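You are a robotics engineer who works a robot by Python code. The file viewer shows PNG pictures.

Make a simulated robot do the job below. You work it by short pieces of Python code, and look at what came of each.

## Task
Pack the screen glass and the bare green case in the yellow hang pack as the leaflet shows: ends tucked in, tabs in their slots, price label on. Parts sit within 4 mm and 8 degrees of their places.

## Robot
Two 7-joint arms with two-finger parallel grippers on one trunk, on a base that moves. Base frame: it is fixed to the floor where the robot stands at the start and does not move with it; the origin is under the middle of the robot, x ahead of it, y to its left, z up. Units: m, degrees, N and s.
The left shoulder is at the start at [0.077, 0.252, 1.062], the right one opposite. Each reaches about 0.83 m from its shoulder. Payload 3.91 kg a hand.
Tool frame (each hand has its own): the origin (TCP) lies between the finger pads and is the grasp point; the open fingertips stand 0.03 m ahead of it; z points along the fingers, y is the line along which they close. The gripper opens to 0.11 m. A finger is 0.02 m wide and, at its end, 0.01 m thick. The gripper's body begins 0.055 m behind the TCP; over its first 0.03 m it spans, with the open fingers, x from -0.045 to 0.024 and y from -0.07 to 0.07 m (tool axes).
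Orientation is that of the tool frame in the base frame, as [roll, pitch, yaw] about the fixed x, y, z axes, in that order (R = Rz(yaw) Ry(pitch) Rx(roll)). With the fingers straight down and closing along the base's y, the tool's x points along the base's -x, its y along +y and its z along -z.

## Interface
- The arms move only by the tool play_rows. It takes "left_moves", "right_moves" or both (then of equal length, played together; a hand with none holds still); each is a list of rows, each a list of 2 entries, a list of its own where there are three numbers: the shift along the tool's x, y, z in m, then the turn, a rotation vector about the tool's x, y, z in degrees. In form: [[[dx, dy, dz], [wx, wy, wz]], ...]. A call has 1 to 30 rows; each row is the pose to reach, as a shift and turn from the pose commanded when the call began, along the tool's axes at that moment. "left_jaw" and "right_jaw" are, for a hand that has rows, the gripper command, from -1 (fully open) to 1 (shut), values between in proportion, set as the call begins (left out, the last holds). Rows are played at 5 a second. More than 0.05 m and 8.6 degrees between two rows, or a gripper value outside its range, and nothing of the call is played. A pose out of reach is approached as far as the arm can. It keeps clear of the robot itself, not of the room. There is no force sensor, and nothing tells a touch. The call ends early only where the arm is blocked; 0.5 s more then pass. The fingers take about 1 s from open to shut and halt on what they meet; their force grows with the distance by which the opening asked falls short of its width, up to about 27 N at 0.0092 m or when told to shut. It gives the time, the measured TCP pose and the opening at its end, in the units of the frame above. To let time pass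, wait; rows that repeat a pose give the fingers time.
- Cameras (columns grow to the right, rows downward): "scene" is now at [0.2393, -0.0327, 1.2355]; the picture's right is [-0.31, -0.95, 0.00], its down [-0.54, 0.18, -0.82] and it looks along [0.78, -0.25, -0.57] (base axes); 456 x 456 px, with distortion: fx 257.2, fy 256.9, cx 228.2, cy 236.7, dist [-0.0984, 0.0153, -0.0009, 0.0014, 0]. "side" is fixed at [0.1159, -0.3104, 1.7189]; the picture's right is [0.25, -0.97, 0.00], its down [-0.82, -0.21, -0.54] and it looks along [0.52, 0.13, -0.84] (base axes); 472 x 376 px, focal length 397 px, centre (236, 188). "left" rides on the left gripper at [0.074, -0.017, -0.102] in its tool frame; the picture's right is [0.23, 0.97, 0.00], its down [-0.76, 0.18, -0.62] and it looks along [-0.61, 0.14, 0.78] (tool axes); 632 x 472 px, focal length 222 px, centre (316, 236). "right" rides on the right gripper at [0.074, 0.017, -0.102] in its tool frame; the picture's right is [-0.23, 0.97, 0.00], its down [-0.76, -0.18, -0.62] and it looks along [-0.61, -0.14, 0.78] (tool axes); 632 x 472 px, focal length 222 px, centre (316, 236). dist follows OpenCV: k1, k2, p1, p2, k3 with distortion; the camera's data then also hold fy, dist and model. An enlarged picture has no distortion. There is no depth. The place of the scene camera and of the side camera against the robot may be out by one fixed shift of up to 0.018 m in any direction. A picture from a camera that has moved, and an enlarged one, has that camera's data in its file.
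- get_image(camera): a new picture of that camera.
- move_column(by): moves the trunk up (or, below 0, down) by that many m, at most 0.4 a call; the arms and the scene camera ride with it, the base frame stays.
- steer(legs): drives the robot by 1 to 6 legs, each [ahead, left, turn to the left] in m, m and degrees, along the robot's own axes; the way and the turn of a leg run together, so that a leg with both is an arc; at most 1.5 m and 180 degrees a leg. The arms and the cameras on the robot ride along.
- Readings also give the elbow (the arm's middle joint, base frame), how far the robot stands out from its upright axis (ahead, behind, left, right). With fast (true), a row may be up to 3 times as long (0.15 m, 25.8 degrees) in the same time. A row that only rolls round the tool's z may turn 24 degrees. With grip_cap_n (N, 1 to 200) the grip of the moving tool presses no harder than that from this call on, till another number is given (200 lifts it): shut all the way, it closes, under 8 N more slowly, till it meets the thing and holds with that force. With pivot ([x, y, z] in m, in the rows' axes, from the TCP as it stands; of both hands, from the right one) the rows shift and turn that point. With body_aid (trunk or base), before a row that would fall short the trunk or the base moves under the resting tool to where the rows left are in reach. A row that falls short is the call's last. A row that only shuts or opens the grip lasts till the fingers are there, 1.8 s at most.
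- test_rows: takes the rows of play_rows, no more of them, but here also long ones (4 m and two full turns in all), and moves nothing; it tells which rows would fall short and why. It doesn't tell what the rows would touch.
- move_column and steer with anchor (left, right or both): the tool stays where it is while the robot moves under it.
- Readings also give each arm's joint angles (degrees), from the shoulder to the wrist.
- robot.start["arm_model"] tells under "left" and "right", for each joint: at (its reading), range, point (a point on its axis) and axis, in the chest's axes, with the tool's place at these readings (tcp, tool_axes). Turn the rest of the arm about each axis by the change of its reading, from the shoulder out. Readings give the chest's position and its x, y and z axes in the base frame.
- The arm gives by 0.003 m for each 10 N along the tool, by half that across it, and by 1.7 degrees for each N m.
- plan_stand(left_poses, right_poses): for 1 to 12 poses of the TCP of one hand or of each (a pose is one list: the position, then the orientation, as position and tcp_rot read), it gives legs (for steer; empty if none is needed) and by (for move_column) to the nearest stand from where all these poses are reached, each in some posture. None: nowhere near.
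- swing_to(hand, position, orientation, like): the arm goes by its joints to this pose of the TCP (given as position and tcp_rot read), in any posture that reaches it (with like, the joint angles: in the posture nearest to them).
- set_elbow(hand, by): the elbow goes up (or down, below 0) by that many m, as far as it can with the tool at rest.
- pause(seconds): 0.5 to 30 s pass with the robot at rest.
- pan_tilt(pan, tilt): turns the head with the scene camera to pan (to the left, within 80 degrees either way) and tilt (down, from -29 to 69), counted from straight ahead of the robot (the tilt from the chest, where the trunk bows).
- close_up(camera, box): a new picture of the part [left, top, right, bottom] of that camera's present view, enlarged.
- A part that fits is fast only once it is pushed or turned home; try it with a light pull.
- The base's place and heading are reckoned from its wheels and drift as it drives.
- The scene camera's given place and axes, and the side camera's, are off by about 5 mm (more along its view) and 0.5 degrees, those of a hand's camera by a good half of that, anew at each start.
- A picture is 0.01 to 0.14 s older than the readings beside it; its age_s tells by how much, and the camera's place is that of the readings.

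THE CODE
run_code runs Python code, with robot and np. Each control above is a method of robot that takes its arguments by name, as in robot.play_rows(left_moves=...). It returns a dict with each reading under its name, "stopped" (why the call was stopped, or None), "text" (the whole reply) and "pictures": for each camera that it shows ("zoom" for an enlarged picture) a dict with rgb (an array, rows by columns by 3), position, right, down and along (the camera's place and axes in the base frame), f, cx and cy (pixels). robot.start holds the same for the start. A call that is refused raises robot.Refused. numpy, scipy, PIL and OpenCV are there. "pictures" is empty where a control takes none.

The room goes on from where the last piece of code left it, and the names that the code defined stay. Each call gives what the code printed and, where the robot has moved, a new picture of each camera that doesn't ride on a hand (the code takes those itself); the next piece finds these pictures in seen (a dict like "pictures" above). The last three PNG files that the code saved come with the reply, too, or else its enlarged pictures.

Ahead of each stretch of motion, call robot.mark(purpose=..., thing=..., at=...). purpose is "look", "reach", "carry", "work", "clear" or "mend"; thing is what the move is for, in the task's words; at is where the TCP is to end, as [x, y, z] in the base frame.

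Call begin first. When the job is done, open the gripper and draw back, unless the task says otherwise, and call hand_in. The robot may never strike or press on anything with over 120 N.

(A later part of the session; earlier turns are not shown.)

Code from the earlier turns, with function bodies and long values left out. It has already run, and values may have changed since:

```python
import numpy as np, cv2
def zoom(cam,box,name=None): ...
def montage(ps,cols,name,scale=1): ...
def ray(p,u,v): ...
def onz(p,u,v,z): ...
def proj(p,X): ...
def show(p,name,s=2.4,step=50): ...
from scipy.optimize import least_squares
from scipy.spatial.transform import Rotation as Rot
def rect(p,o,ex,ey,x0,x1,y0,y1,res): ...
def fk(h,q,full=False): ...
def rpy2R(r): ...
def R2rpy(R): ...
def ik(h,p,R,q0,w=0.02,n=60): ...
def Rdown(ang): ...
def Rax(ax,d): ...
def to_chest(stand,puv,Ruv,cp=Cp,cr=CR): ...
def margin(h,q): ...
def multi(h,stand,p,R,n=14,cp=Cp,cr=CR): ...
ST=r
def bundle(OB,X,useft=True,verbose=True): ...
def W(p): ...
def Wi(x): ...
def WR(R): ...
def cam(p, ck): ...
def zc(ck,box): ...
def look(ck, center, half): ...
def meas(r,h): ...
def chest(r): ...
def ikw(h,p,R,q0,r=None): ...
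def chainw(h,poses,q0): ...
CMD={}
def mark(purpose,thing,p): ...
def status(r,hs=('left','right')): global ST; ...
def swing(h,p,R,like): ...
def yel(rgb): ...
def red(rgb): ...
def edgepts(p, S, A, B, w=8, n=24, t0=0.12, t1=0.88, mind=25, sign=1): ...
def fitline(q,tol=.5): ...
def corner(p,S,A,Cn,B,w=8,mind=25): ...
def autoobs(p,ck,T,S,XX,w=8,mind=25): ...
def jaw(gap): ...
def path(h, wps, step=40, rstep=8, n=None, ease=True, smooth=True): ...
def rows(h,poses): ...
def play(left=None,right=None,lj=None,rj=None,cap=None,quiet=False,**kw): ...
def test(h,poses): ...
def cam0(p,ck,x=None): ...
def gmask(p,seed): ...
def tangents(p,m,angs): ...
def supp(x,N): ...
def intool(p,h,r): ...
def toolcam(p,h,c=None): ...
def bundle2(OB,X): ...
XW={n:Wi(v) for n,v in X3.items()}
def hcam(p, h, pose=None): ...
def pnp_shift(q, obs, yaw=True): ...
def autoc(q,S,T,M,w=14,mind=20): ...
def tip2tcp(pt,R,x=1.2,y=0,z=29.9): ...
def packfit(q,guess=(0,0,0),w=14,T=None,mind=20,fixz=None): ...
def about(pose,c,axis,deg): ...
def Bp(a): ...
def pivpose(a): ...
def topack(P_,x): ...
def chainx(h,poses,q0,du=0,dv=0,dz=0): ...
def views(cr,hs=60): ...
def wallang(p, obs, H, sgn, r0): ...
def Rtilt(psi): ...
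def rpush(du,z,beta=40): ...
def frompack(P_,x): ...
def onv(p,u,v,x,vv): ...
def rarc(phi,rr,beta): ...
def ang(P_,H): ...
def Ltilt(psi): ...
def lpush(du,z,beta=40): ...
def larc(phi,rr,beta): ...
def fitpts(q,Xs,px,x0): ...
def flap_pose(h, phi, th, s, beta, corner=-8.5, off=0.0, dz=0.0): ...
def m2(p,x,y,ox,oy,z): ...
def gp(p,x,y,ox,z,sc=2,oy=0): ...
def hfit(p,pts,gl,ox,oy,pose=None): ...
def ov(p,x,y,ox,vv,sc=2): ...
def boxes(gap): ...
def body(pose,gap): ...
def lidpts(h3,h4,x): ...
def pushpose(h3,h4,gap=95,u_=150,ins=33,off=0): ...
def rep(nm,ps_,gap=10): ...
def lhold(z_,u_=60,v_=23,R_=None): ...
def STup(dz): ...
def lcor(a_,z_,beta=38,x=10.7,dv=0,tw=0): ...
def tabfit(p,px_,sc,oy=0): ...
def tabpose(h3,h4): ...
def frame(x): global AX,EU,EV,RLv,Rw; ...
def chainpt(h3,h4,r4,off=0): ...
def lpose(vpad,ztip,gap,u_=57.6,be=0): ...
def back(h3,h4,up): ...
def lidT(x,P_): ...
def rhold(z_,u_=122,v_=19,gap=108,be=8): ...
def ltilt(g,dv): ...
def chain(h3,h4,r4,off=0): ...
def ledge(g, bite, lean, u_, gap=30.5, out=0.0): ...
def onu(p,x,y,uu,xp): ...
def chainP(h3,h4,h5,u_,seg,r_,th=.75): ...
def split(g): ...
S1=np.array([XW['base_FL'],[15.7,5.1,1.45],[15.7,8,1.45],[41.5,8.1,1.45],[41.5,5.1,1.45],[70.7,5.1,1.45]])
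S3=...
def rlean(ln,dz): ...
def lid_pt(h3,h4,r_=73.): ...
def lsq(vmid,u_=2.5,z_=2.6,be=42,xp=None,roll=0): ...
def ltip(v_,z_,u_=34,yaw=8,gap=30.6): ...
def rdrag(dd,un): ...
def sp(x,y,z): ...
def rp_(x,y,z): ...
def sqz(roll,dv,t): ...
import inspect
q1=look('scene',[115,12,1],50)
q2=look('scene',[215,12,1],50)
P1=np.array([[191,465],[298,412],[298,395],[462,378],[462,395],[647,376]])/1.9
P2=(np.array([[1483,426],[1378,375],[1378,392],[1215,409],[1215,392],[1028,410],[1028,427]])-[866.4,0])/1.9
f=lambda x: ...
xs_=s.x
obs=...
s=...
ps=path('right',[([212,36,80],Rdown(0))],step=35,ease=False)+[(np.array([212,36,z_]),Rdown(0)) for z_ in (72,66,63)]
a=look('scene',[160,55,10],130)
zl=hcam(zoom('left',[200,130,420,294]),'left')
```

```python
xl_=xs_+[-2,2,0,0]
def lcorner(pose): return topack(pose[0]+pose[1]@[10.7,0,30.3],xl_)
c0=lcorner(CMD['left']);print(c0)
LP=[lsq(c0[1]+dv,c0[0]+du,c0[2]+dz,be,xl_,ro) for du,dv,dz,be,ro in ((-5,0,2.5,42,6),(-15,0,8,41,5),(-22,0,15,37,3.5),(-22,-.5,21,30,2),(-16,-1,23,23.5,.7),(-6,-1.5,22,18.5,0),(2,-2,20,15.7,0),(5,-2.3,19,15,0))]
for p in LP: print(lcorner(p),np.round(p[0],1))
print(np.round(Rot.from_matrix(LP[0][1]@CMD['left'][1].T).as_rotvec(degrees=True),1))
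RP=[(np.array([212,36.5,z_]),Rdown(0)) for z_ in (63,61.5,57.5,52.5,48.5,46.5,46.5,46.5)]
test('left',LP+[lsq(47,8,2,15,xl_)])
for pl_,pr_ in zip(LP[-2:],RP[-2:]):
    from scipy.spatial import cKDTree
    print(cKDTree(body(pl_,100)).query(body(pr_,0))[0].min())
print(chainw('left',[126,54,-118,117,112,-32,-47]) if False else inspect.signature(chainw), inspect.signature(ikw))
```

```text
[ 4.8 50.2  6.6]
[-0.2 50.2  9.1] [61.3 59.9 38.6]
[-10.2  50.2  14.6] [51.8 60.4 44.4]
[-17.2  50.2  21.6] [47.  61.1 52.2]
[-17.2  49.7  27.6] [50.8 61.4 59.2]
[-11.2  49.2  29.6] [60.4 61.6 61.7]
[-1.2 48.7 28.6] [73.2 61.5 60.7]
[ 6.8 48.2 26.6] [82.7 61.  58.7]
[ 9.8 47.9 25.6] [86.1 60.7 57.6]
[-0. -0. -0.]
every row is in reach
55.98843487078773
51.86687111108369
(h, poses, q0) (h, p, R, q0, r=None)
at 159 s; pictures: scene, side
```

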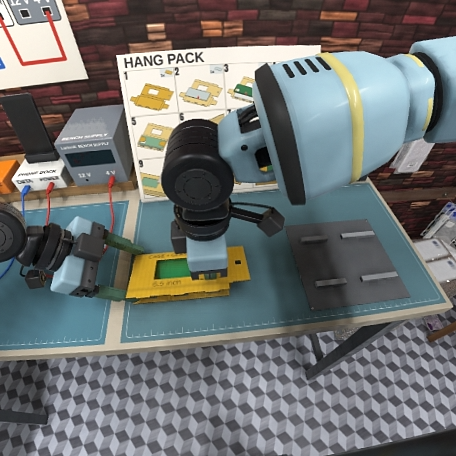

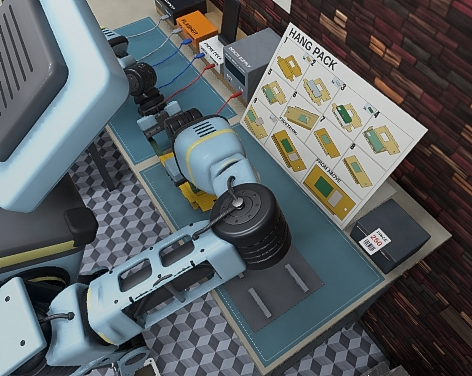

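```python
mark('work','lid',RP[-1][0])
r=play(left=LP[:-1]+[lsq(46.5,9,24.5,15,xl_)],right=RP,lj=jaw(97),cap=200)
a=look('scene',[160,55,10],130);zl=hcam(zoom('left',[170,110,450,319]),'left');zr=hcam(zoom('right',[170,50,490,289]),'right')
show(a,'a.png',2.4);show(zl,'b.png',2.2);show(zr,'c.png',2.2)
```

```text
left: [83.9 60.2 54.8] gap 97.1 dcmd [-1.4  1.  -1.8] drot [-0.1 -0.2  0.3] q [ 138.   36. -122.  114.  104.  -52.  -21.]
right: [213.1  36.   48.2] gap 0.0 dcmd [ 1.1 -0.5  1.7] drot [-0.1  0.1  0.3] q [ 132.   12. -112.  104.  100.  -68.   -3.]
t 160.8 chest [0.3274, 0.1753, 1.1411]
at 161 s; pictures: scene, side, a.png, b.png, c.png
```

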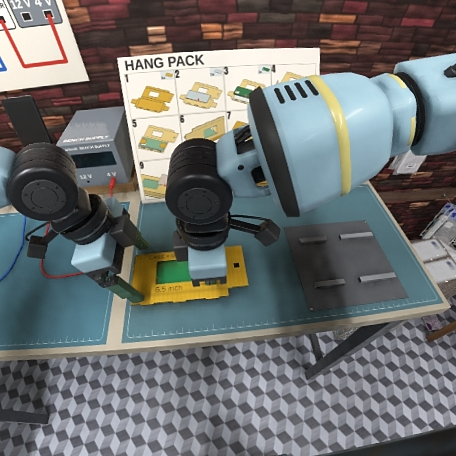

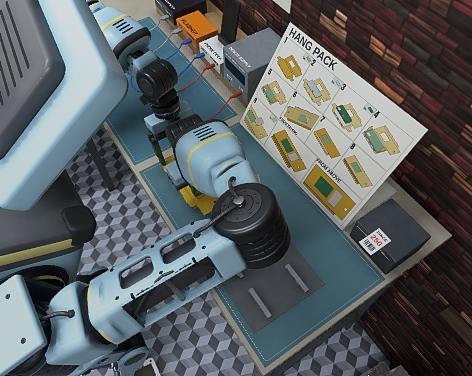

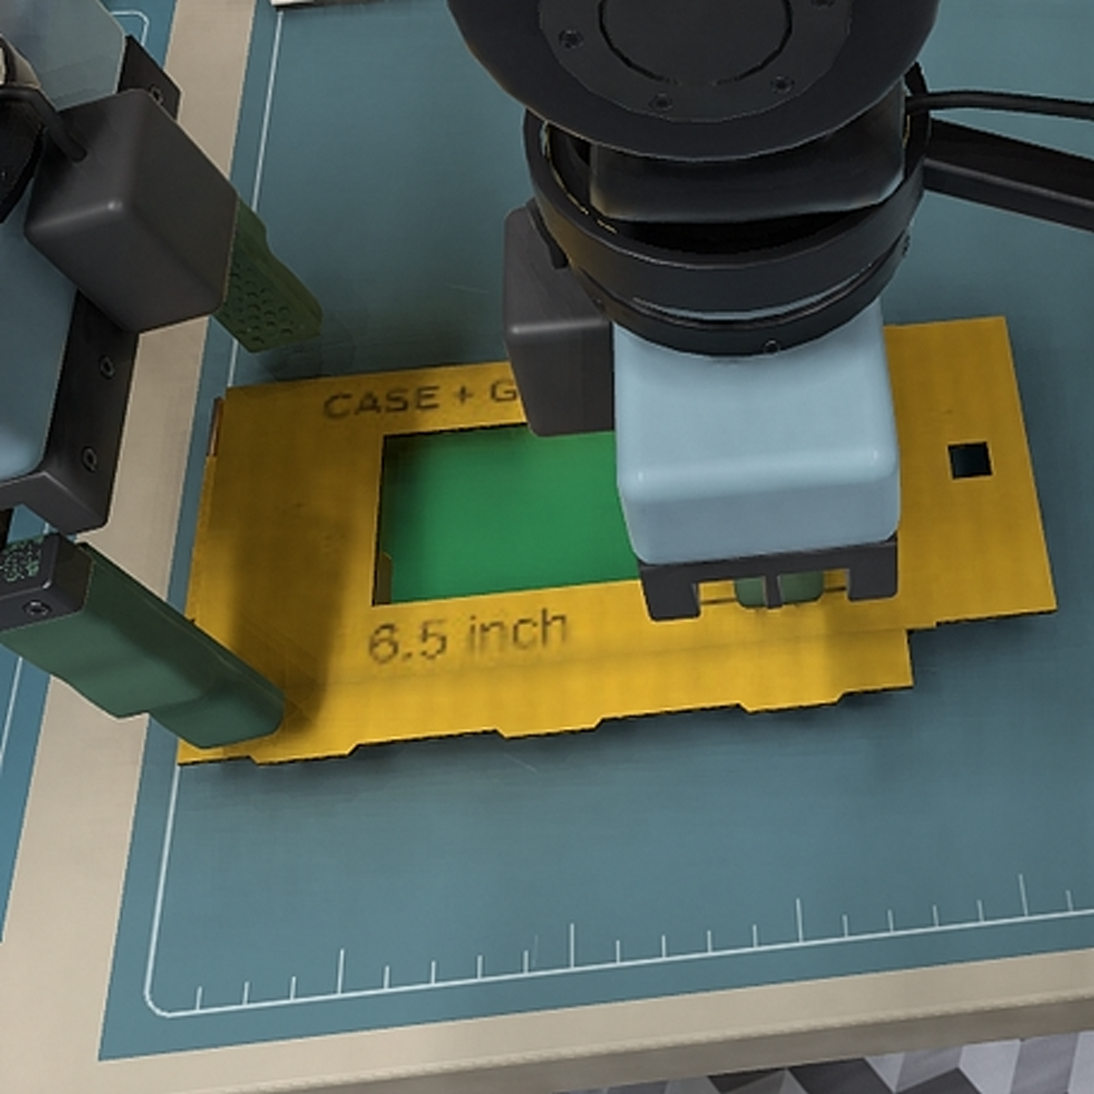

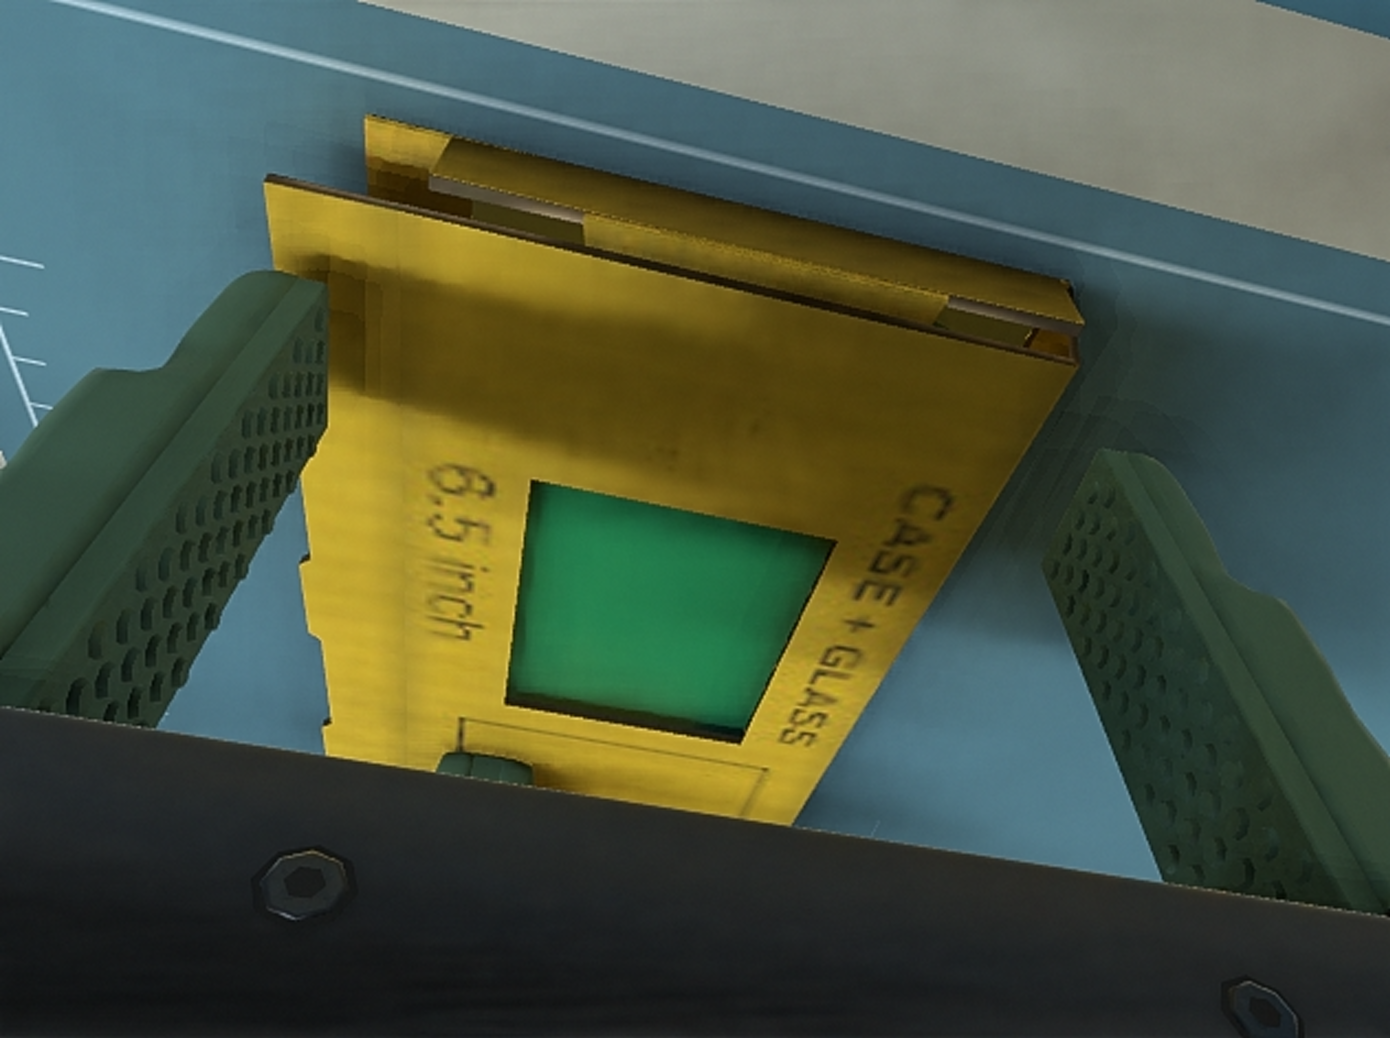

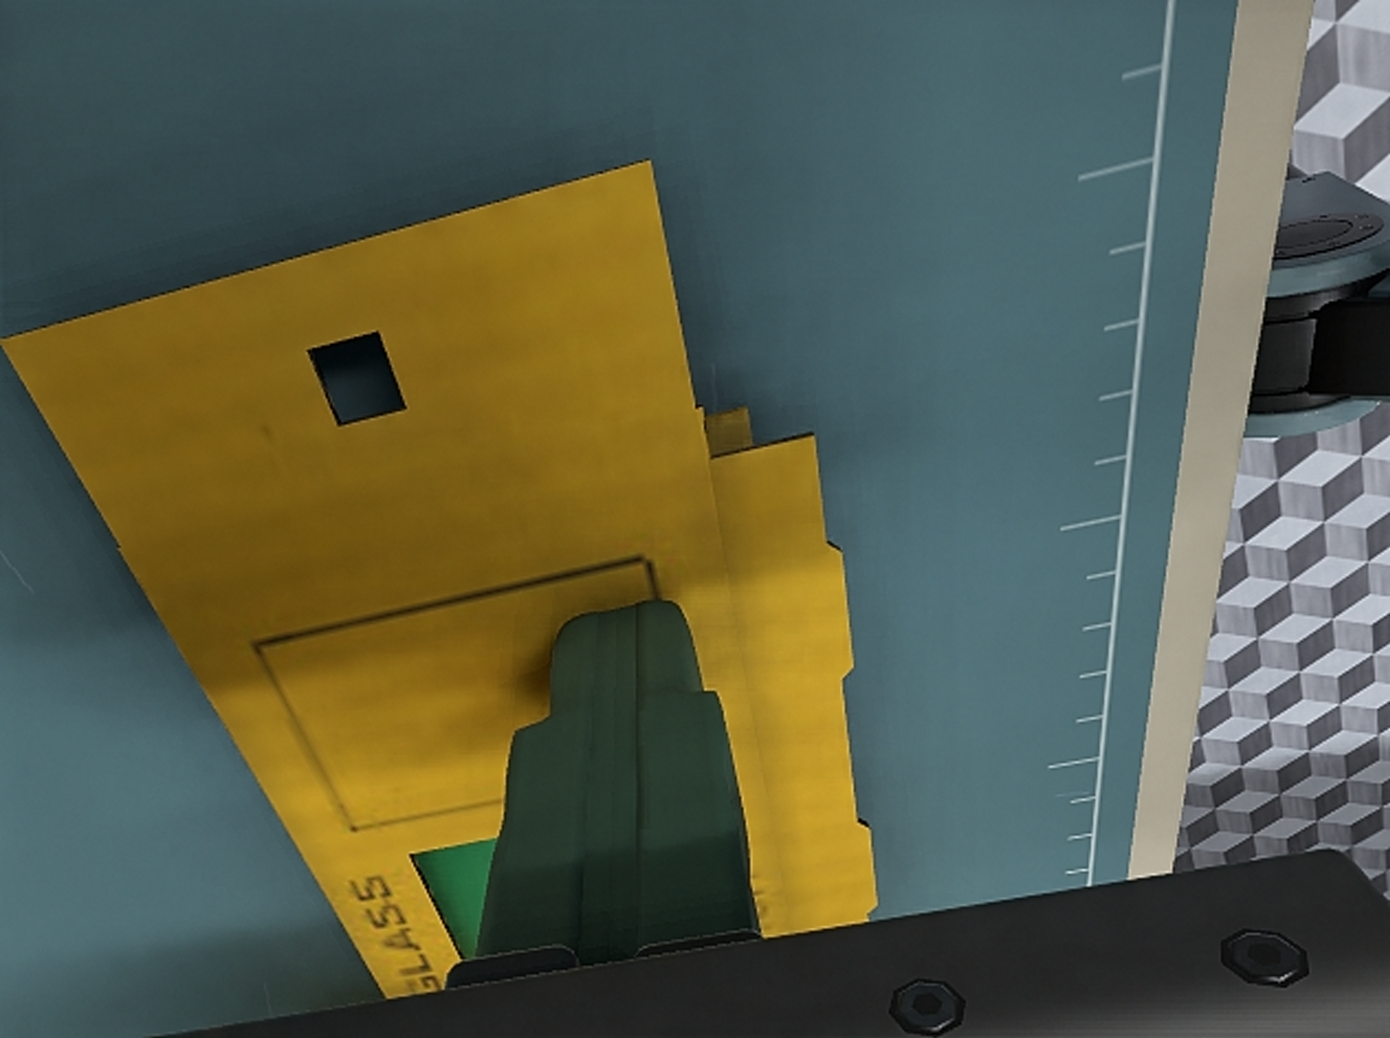

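```python
def fitall(q,obs,base,x0,h0=(95,85,0),sc=2.2,fixh5=True,pri=None):
    def f(z):
        x=z[:4];h=z[4:]
        r=[proj(q,frompack(chainP(*h,u_,sg,r_,-.75),x))-np.array(px)/sc for (u_,sg,r_),px in obs]
        r+=[proj(q,frompack(X,x))-np.array(px)/sc for X,px in base]
        r+=[[h[2]*(5 if fixh5 else 0)]]
        if pri is not None: r+=[pri(z)]
        return np.concatenate(r)
    s=least_squares(f,list(x0)+list(h0));print(np.round(s.x,2),'res',np.round(np.abs(s.fun).max(),1));return s.x
oL=[((1,2,15.3),(264,181)),((0.5,1,0),(1076,364)),((41.7,1,66.3),(530,480)),((41.7,1,18.4),(837,541)),((107.4,1,18.4),(743,743)),((107.4,1,66.3),(506,705))]
bL=[(XW['base_FL'],(366,119)),([0,8.2,1.4],(452,139)),([0,93,.7],(1071,282))]
zL=fitall(zl,oL,bL,xl_)
oR=[((202.3,1,85.6),(651,159)),((202.3,1,.3),(0,339)),((166.4,2,15.3),(815,433)),((107.4,1,18.4),(411,853))]
zR=fitall(zr,oR,[(XW['base_FR'],(748,408))],xs_,pri=lambda z:[(z[4]-zL[4])*1.])
oS=[((0.5,1,0),(226,388)),((202.3,1,0.3),(1004,316)),((202.3,1,85.6),(1057,608)),((1,2,15.3),(177,764)),((166.4,2,15.3),(913,686)),((41.7,1,18.4),(384,436)),((41.7,1,66.3),(372,605))]
zS=fitall(a,oS,[],xs_,sc=2.4,pri=lambda z:[(z[4]-zL[4])*1.,z[2]*1.])
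for z in (zL,zR,zS): print('H5',chainP(*z[4:],10,1,85.3,0),'H4',chainP(*z[4:],10,1,0,0))
# label rectangle in pack coords
zt=frompack(chainP(*zR[4:],134,1,42,-.75),zR[:4])[2]
for px in ((257,646),(648,559),(353,829)): print('R',topack(onz(zr,px[0]/2.2,px[1]/2.2,zt),zR[:4]))
zt=frompack(chainP(*zL[4:],134,1,42,-.75),zL[:4])[2]
for px in ((461,718),(768,769)): print('L',topack(onz(zl,px[0]/2.2,px[1]/2.2,zt),zL[:4]))
# left wall lean
for px,v_ in (((430,178),8.2),((1084,322),90.5)): print('wall top',topack(onv(zl,px[0]/2.2,px[1]/2.2,frompack([0,v_,0],zL[:4])[1]),zL[:4]))
# finger corners in cam
for sg in (-1,1): print(proj(zl,CMD['left'][0]+CMD['left'][1]@[10.7,sg*48.5,30.3])*2.2, topack(CMD['left'][0]+CMD['left'][1]@[10.7,sg*48.5,30.3],zL[:4]))
```

```text
[75.48 11.33 -0.4  -0.05 97.98 82.42  0.01] res 1.3
[75.21 13.87 -1.51  0.07 97.71 82.92 -0.  ] res 1.3
[74.42 11.55  0.24  0.25 97.97 82.75  0.01] res 0.7
H5 [10.      5.383  16.6942] H4 [10.     90.681  17.2882]
H5 [10.      5.4645 16.3617] H4 [10.     90.7593 17.299 ]
H5 [10.      5.3904 16.2156] H4 [10.     90.6837 17.2886]
R [153.9  79.5  17.6]
R [154.   16.4  17.6]
R [115.6  79.9  17.6]
L [115.1  16.1  17.7]
L [115.8  80.   17.7]
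Traceback (most recent call last):
  File "code163", line 24, in <module>
    for px,v_ in (((430,178),8.2),((1084,322),90.5)): print('wall top',topack(onv(zl,px[0]/2.2,px[1]/2.2,frompack([0,v_,0],zL[:4])[1]),zL[:4]))
                                                                              ~~~^^^^^^^^^^^^^^^^^^^^^^^^^^^^^^^^^^^^^^^^^^^^^^^^^^^^^
TypeError: onv() missing 1 required positional argument: 'vv'
at 161 s; pictures: none, as the robot has not moved
```

```python
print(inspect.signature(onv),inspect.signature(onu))
def onV(p,u,v,vv):
    o,d=ray(p,u,v);return o+d*(vv-o[1])/d[1]
def onU(p,u,v,uu):
    o,d=ray(p,u,v);return o+d*(uu-o[0])/d[0]
for px,v_ in (((430,178),8.2),((1084,322),90.5)): print('wall top',topack(onV(zl,px[0]/2.2,px[1]/2.2,frompack([0,v_,0],zL[:4])[1]),zL[:4]),topack(onz(zl,px[0]/2.2,px[1]/2.2,13.6),zL[:4]))
for sg in (-1,1): print(proj(zl,CMD['left'][0]+CMD['left'][1]@[10.7,sg*48.5,30.3])*2.2, topack(CMD['left'][0]+CMD['left'][1]@[10.7,sg*48.5,30.3],zL[:4]))
```

```text
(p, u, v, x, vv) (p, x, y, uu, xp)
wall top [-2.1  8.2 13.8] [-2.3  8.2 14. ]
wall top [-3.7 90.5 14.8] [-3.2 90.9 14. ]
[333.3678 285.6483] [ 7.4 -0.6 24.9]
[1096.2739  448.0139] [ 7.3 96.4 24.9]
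at 161 s; pictures: none, as the robot has not moved
```

```python
xl_=zL[:4].copy();xl_[2]=0
LP=[lsq(v_,8,z_,15,xl_) for v_,z_ in ((45.9,20),(45.4,16),(45.4,12),(45.4,8),(45.4,4.5),(45.4,2.5))]
mark('work','front wall',LP[-1][0])
r=play(left=LP)
def pics():
    global a,zl,zr
    a=look('scene',[160,25,10],105);zl=hcam(zoom('left',[170,110,450,319]),'left');zr=hcam(zoom('right',[270,110,430,230]),'right')
    show(a,'a.png',2.6);show(zl,'b.png',2.2);show(zr,'c.png',1.6)
pics()
```

```text
left: [85.5 56.3 37.9] gap 98.5 dcmd [-0.4 -0.5  3.3] drot [-0.6 -0.   0.3] q [ 135.   35. -123.  113.  103.  -50.  -21.]
right: [213.1  35.8  48.1] gap 0.0 dcmd [ 1.1 -0.7  1.6] drot [-0.   0.2  0.2] q [ 131.   12. -113.  104.  100.  -68.   -3.]
t 162.5 chest [0.3288, 0.175, 1.147]
at 162 s; pictures: scene, side, a.png, b.png, c.png
```

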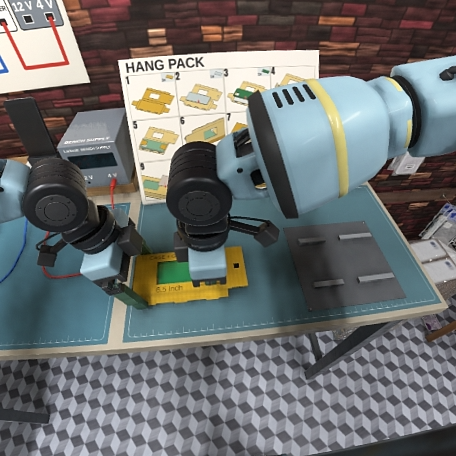

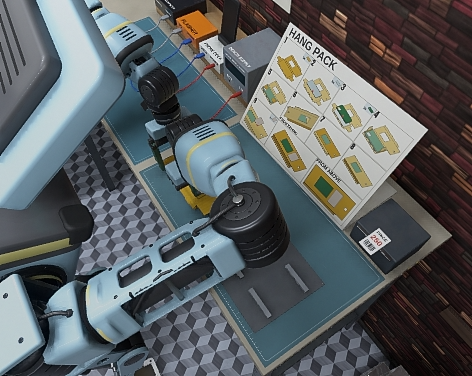

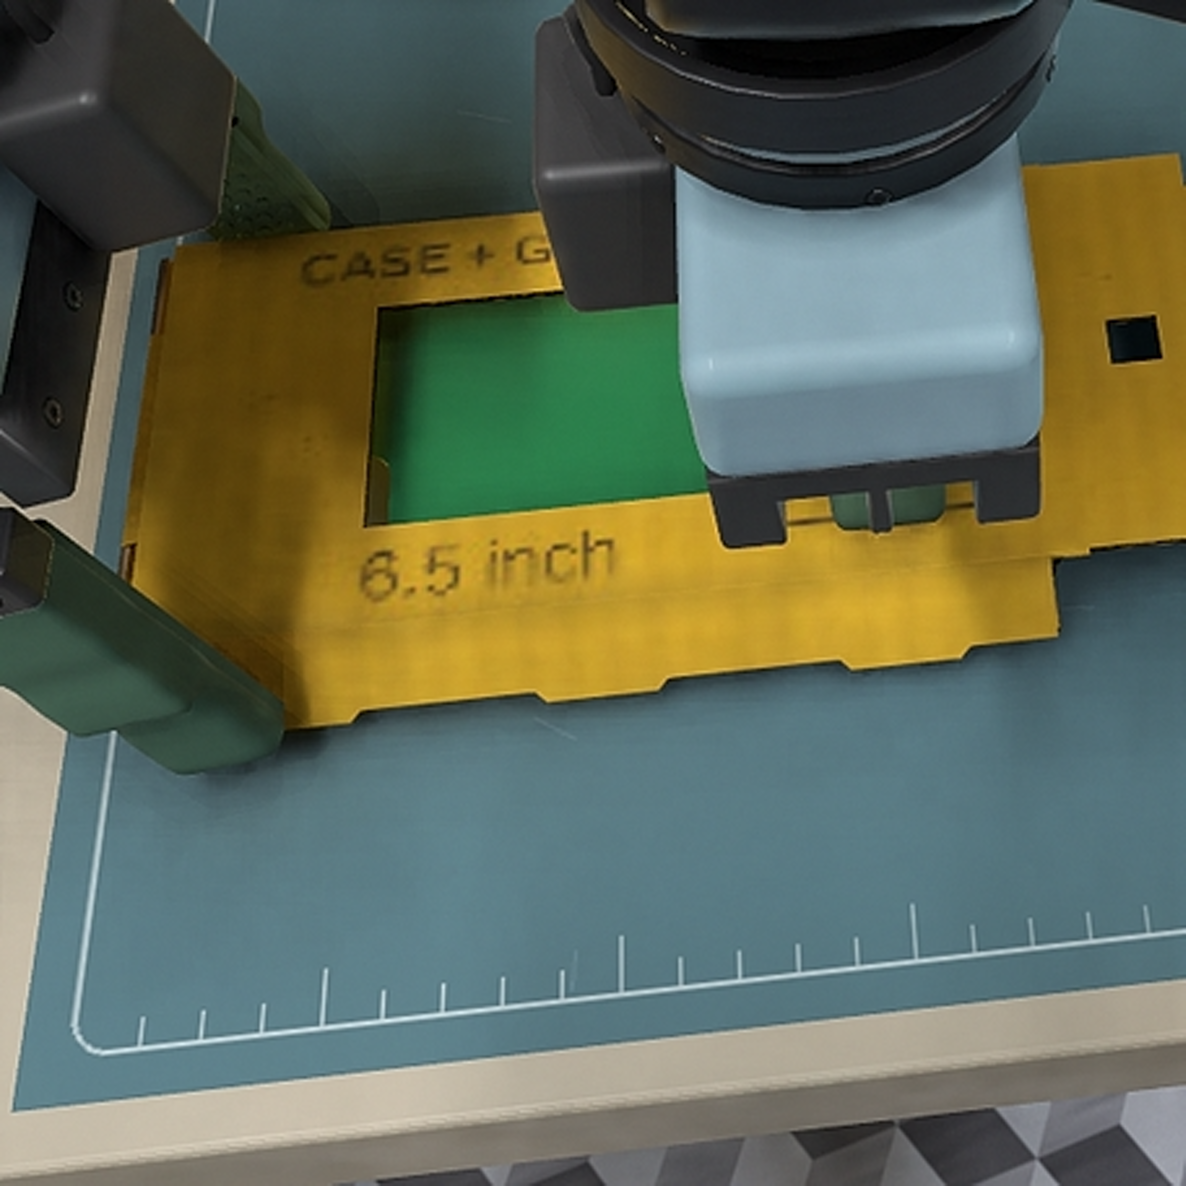

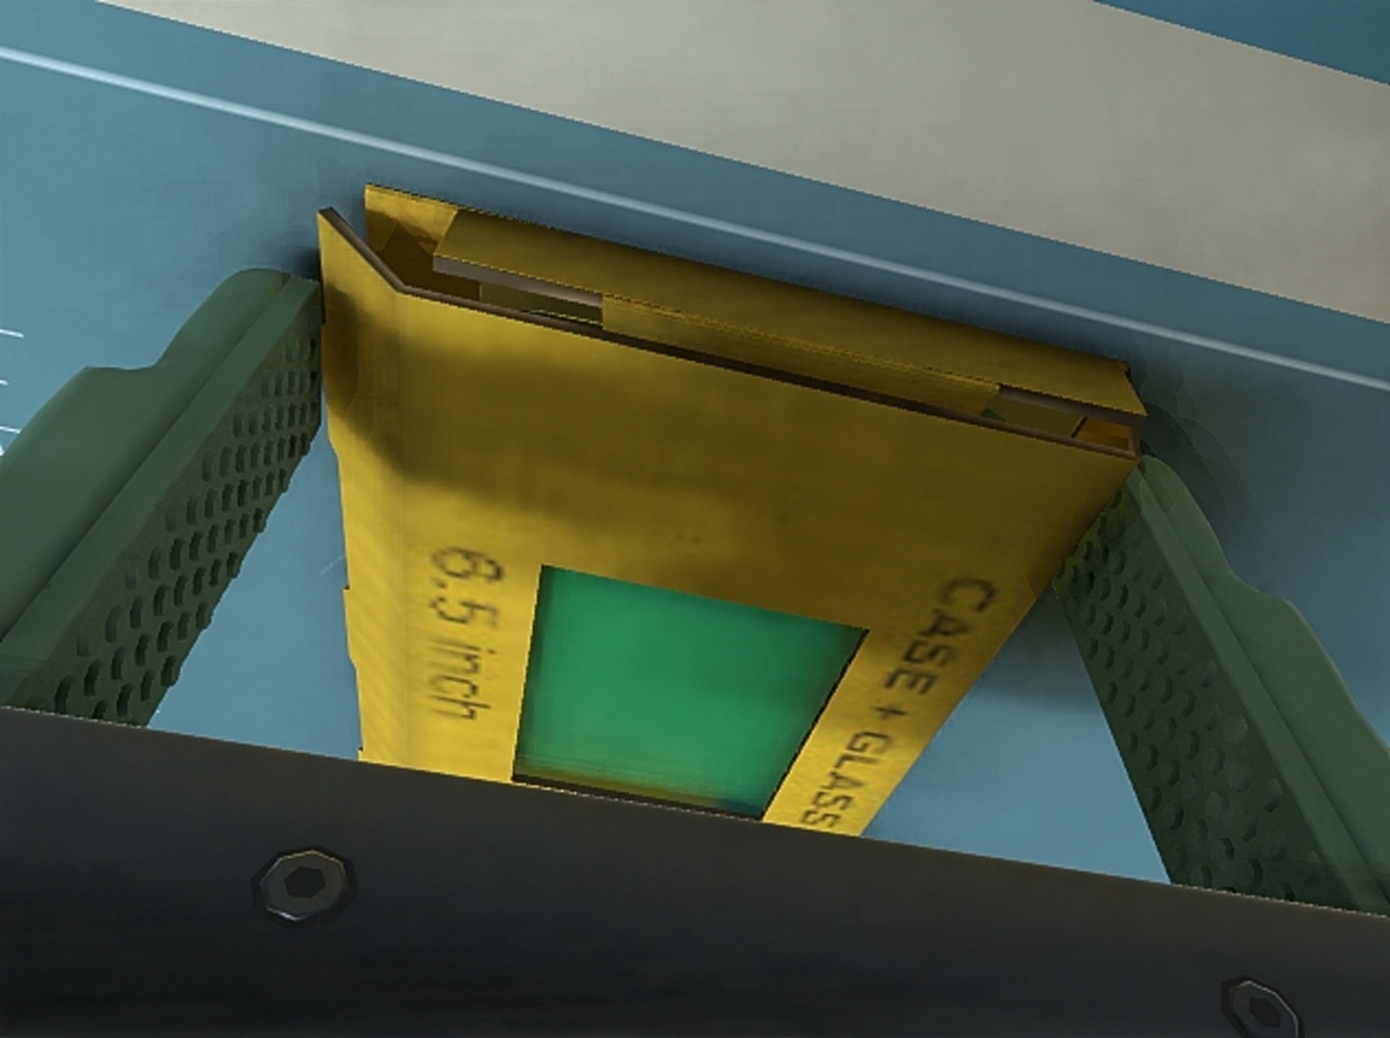

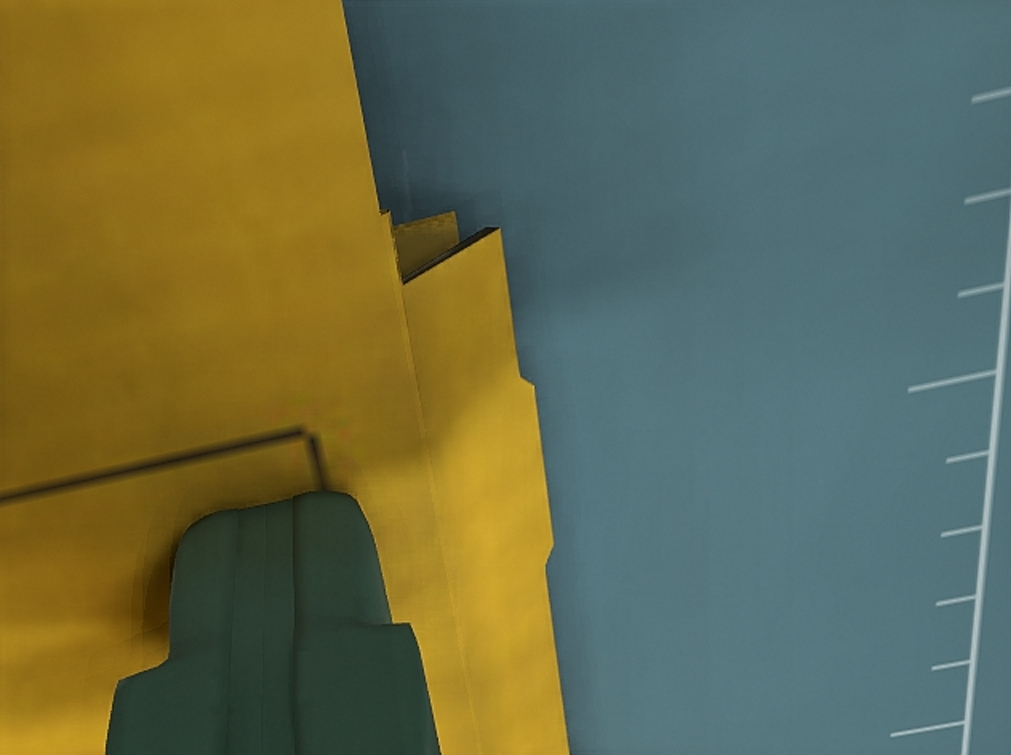

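```python
oL=[((1,2,15.3),(318,213)),((1,1,85.6),(401,294)),((0.5,1,0),(1140,460)),((41.7,1,66.3),(541,564)),((41.7,1,18.4),(869,630)),((107.4,1,18.4),(762,819)),((107.4,1,66.3),(512,782))]
bL=[(XW['base_FL'],(367,188)),([0,8.2,1.4],(458,211)),([0,93,.7],(1129,363))]
zL=fitall(zl,oL,bL,xl_,h0=(97,83,40),fixh5=False)
def report(z,gap):
    h=z[4:]
    print('H4',chainP(*h,0,1,0,0)[1:].round(1),'H5',chainP(*h,0,1,85.3,0)[1:].round(1),'edge out',chainP(*h,0,2,15.3,-.75)[1:].round(1),'tab in/out',chainP(*h,0,2,17.3,.75)[1:].round(1),chainP(*h,0,2,17.3,-.75)[1:].round(1),'wall',(h.sum()-180).round(1))
    for sg in (-1,1): print([topack(CMD['left'][0]+CMD['left'][1]@[x_,sg*(gap/2+.5),30.3],z[:4]) for x_ in (10.7,-8.5)])
report(zL,98.5)
z2=hcam(zoom('left',[205,135,310,214]),'left');show(z2,'a.png',2)
```

```text
[73.84 12.61 -4.64 -0.46 97.37 83.33 41.67] res 1.6
H4 [90.9 17.3] H5 [ 5.6 16.3] edge out [-6.2  6.5] tab in/out [-6.7  4. ] [-7.7  5.2] wall 42.4
[array([10. , -6.2,  7.1]), array([28.6, -6. , 12.1])]
[array([ 9.3, 93.3,  7.1]), array([27.9, 93.5, 12.1])]
at 163 s; pictures: a.png
```

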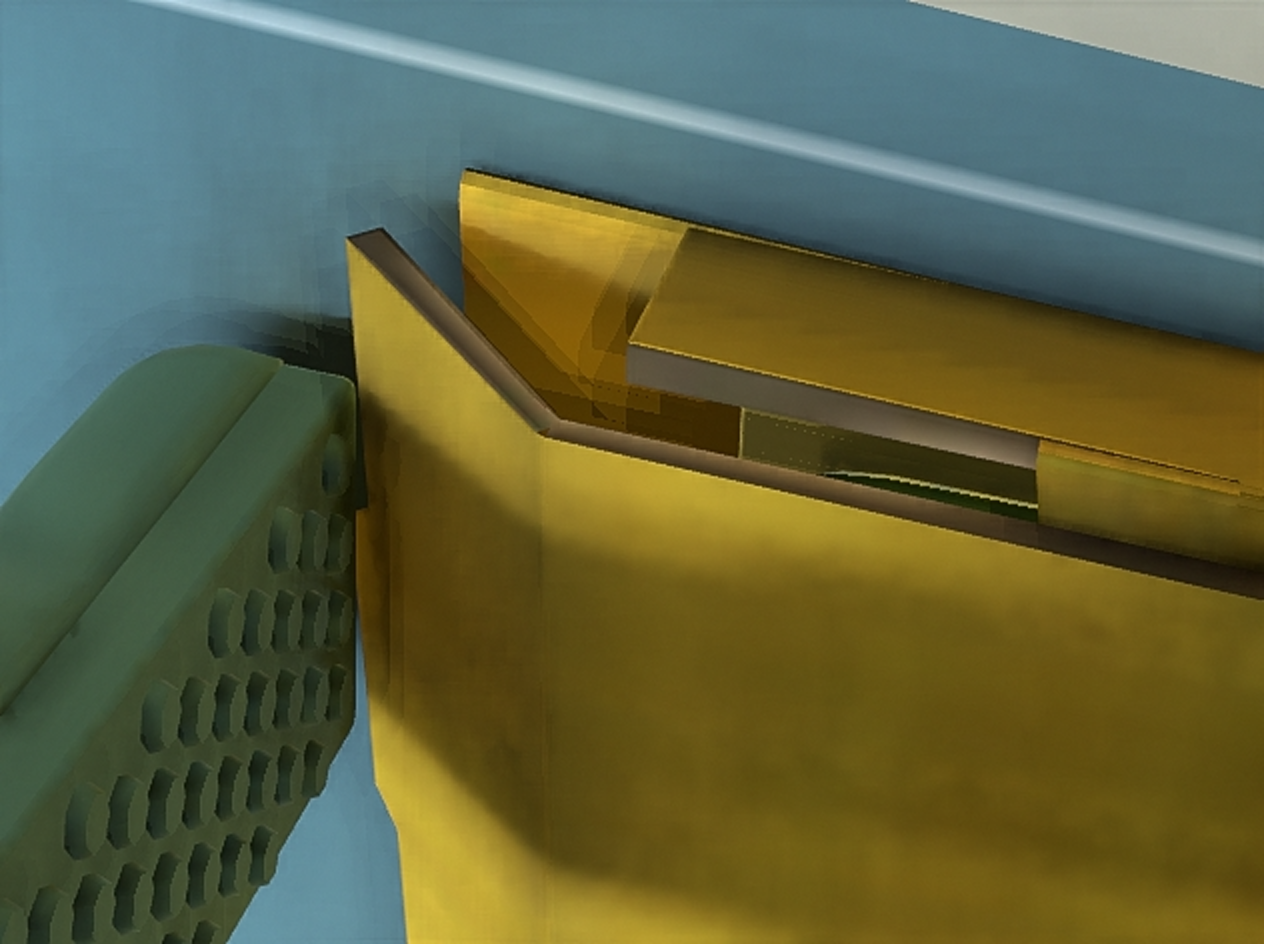

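```python
L1=lsq(45.8,8,5,15,xl_);L2=lsq(49.2,8,5.5,15,xl_)
mark('work','front wall',L2[0])
r=play(left=[L1],right=[(np.array([212,36.5,49.]),Rdown(0))],lj=jaw(93.5))
r=play(left=[L2],right=[(np.array([212,37.5,50.]),Rdown(0))],lj=jaw(86.5))
pics()
```

```text
left: [85.2 58.3 37.2] gap 96.8 dcmd [-0.8  1.1  0.1] drot [-0.3 -0.1  0.2] q [ 135.   35. -123.  114.  102.  -50.  -21.]
right: [213.1  34.9  50. ] gap 0.0 dcmd [ 1.1 -1.6  1. ] drot [-0.1  0.1  0.2] q [ 131.   12. -112.  104.  100.  -68.   -3.]
t 163.4 chest [0.3287, 0.176, 1.1464]
left: [84.4 61.5 36.4] gap 89.3 dcmd [-1.5  0.9 -1.2] drot [-0.4 -0.1  0.3] q [ 135.   35. -123.  113.  102.  -50.  -21.]
right: [213.6  36.   51.2] gap 0.0 dcmd [ 1.6 -1.5  1.2] drot [-0.2 -0.   0.3] q [ 131.   12. -112.  104.  100.  -68.   -3.]
t 164.1 chest [0.3288, 0.1761, 1.1465]
at 164 s; pictures: scene, side, a.png, b.png, c.png
```

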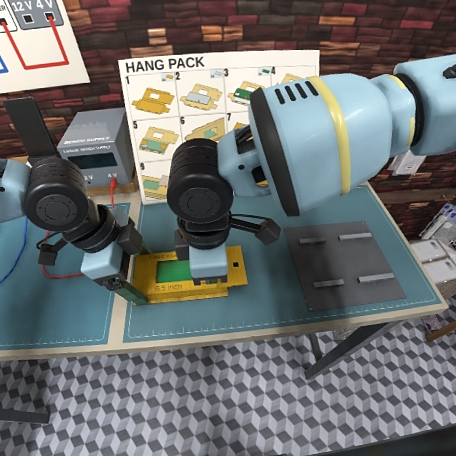

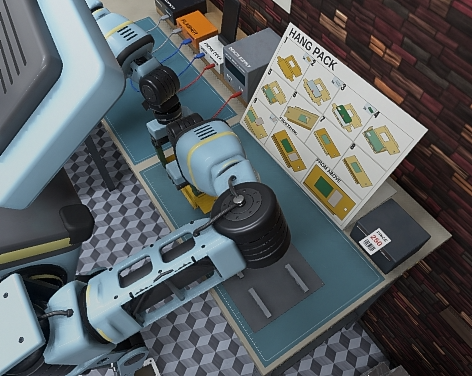

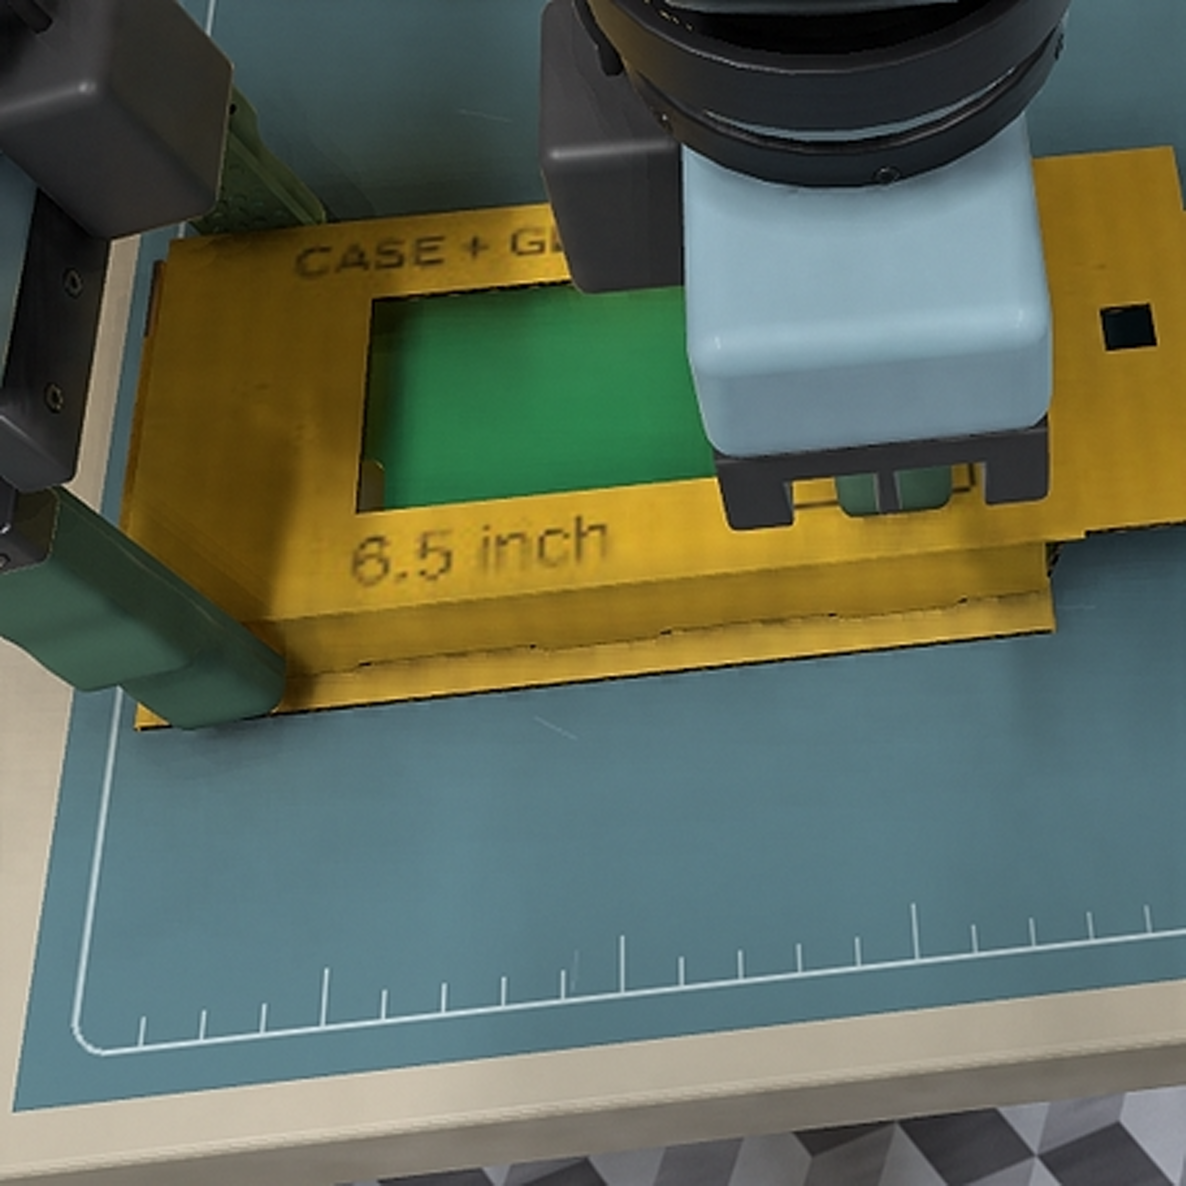

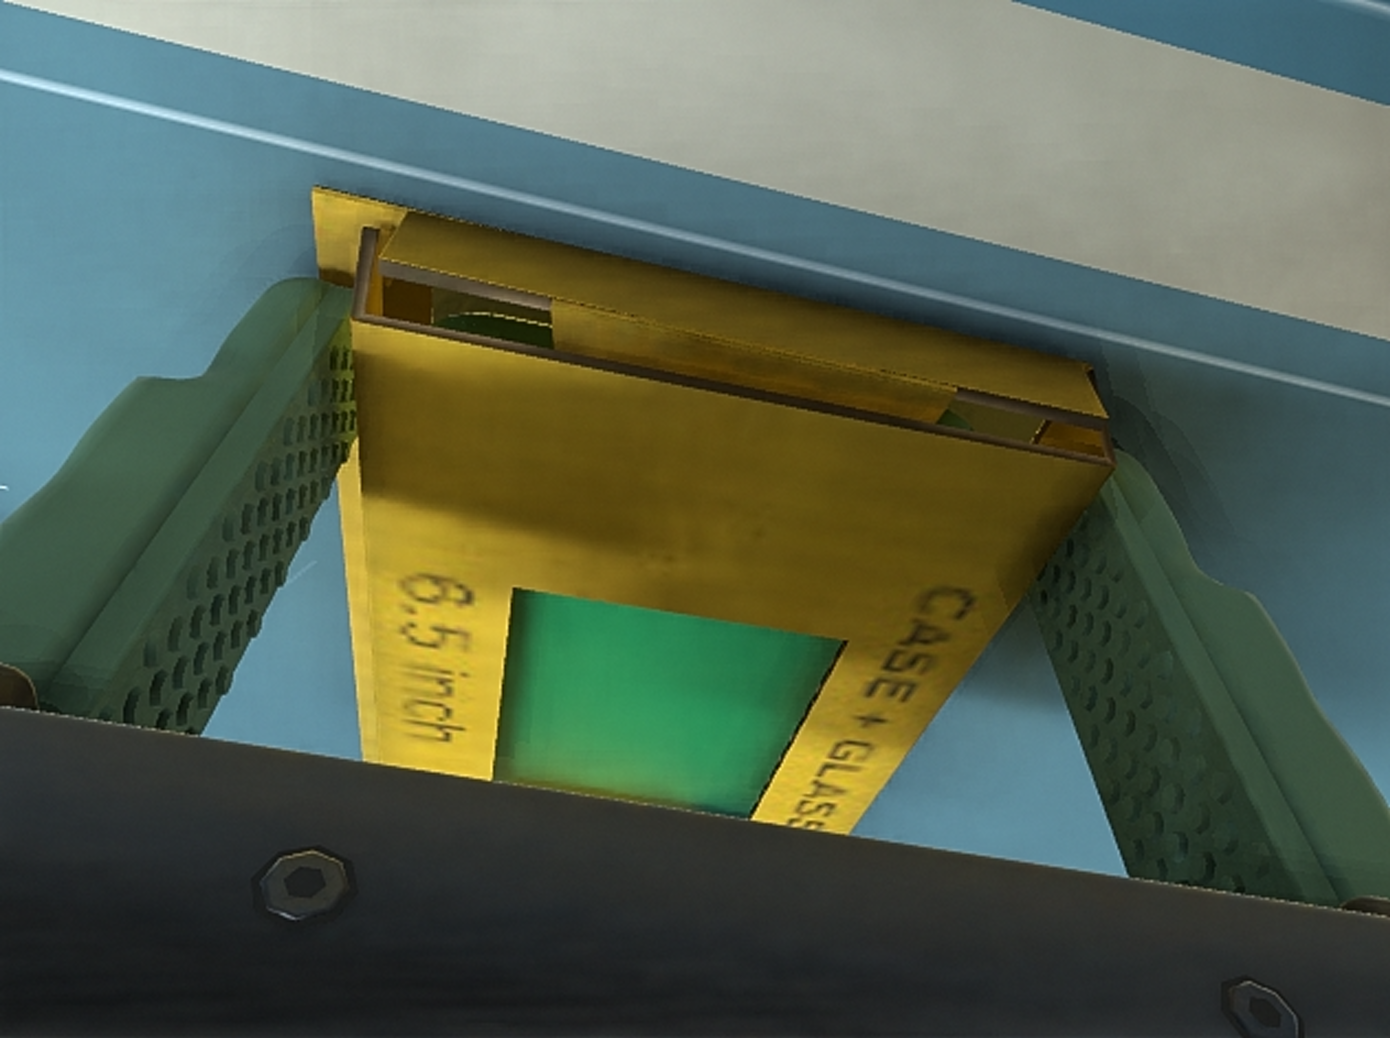

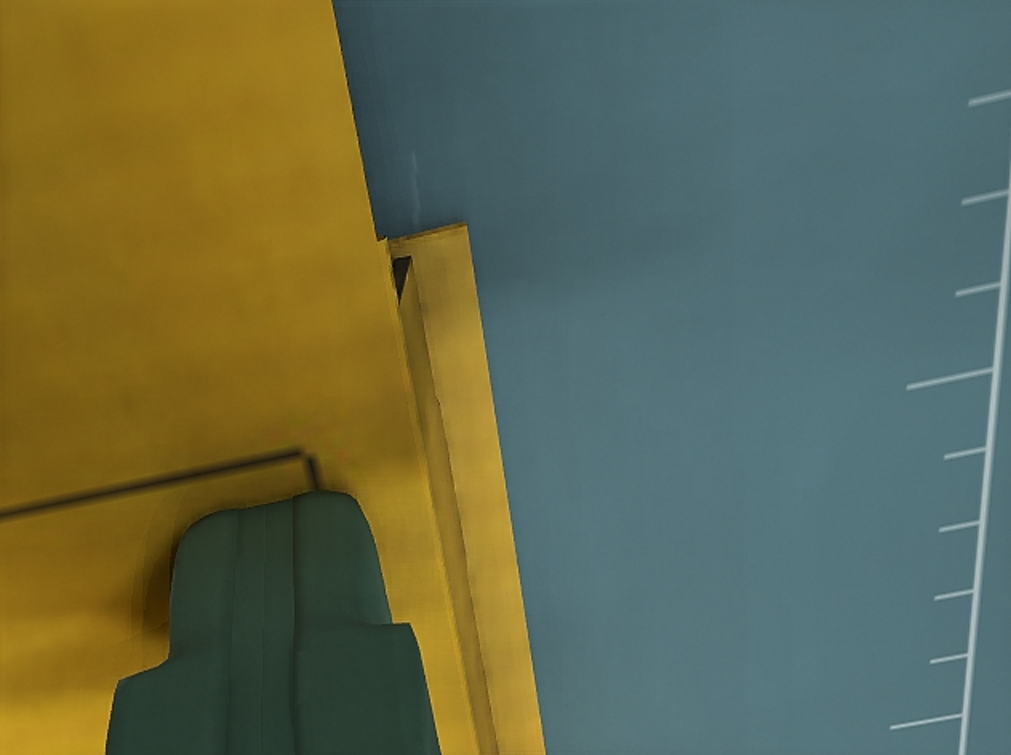

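```python
oL=[((1,2,15.3),(362,228)),((1,1,85.8),(354,322)),((0.5,1,0),(1114,466)),((41.7,1,66.3),(513,587)),((41.7,1,18.4),(849,640))]
bL=[(XW['base_FL'],(314,189)),([0,8.2,1.4],(409,212)),([0,93,.7],(1092,366))]
zL=fitall(zl,oL,bL,xl_,h0=(97,83,80),fixh5=False);report(zL,89.3)
def tabs():
    global q1,q2,z2
    q1=look('scene',[135,17,3],20);q2=look('scene',[205,17,3],20);montage([q1,q2],2,'a.png',1.9)
    z2=hcam(zoom('left',[215,135,320,214]),'left');show(z2,'b.png',2)
tabs()
```

```text
[74.16 11.09  0.11 -0.51 91.04 87.28 80.96] res 1.2
H4 [92.7 17.4] H5 [ 7.4 20. ] edge out [3.8 5.1] tab in/out [5.  2.8] [3.5 3.1] wall 79.3
[array([9.7, 3.7, 5.4]), array([28.2,  3.8, 10.4])]
[array([ 9. , 94. ,  5.4]), array([27.5, 94.1, 10.4])]
at 164 s; pictures: a.png, b.png
```

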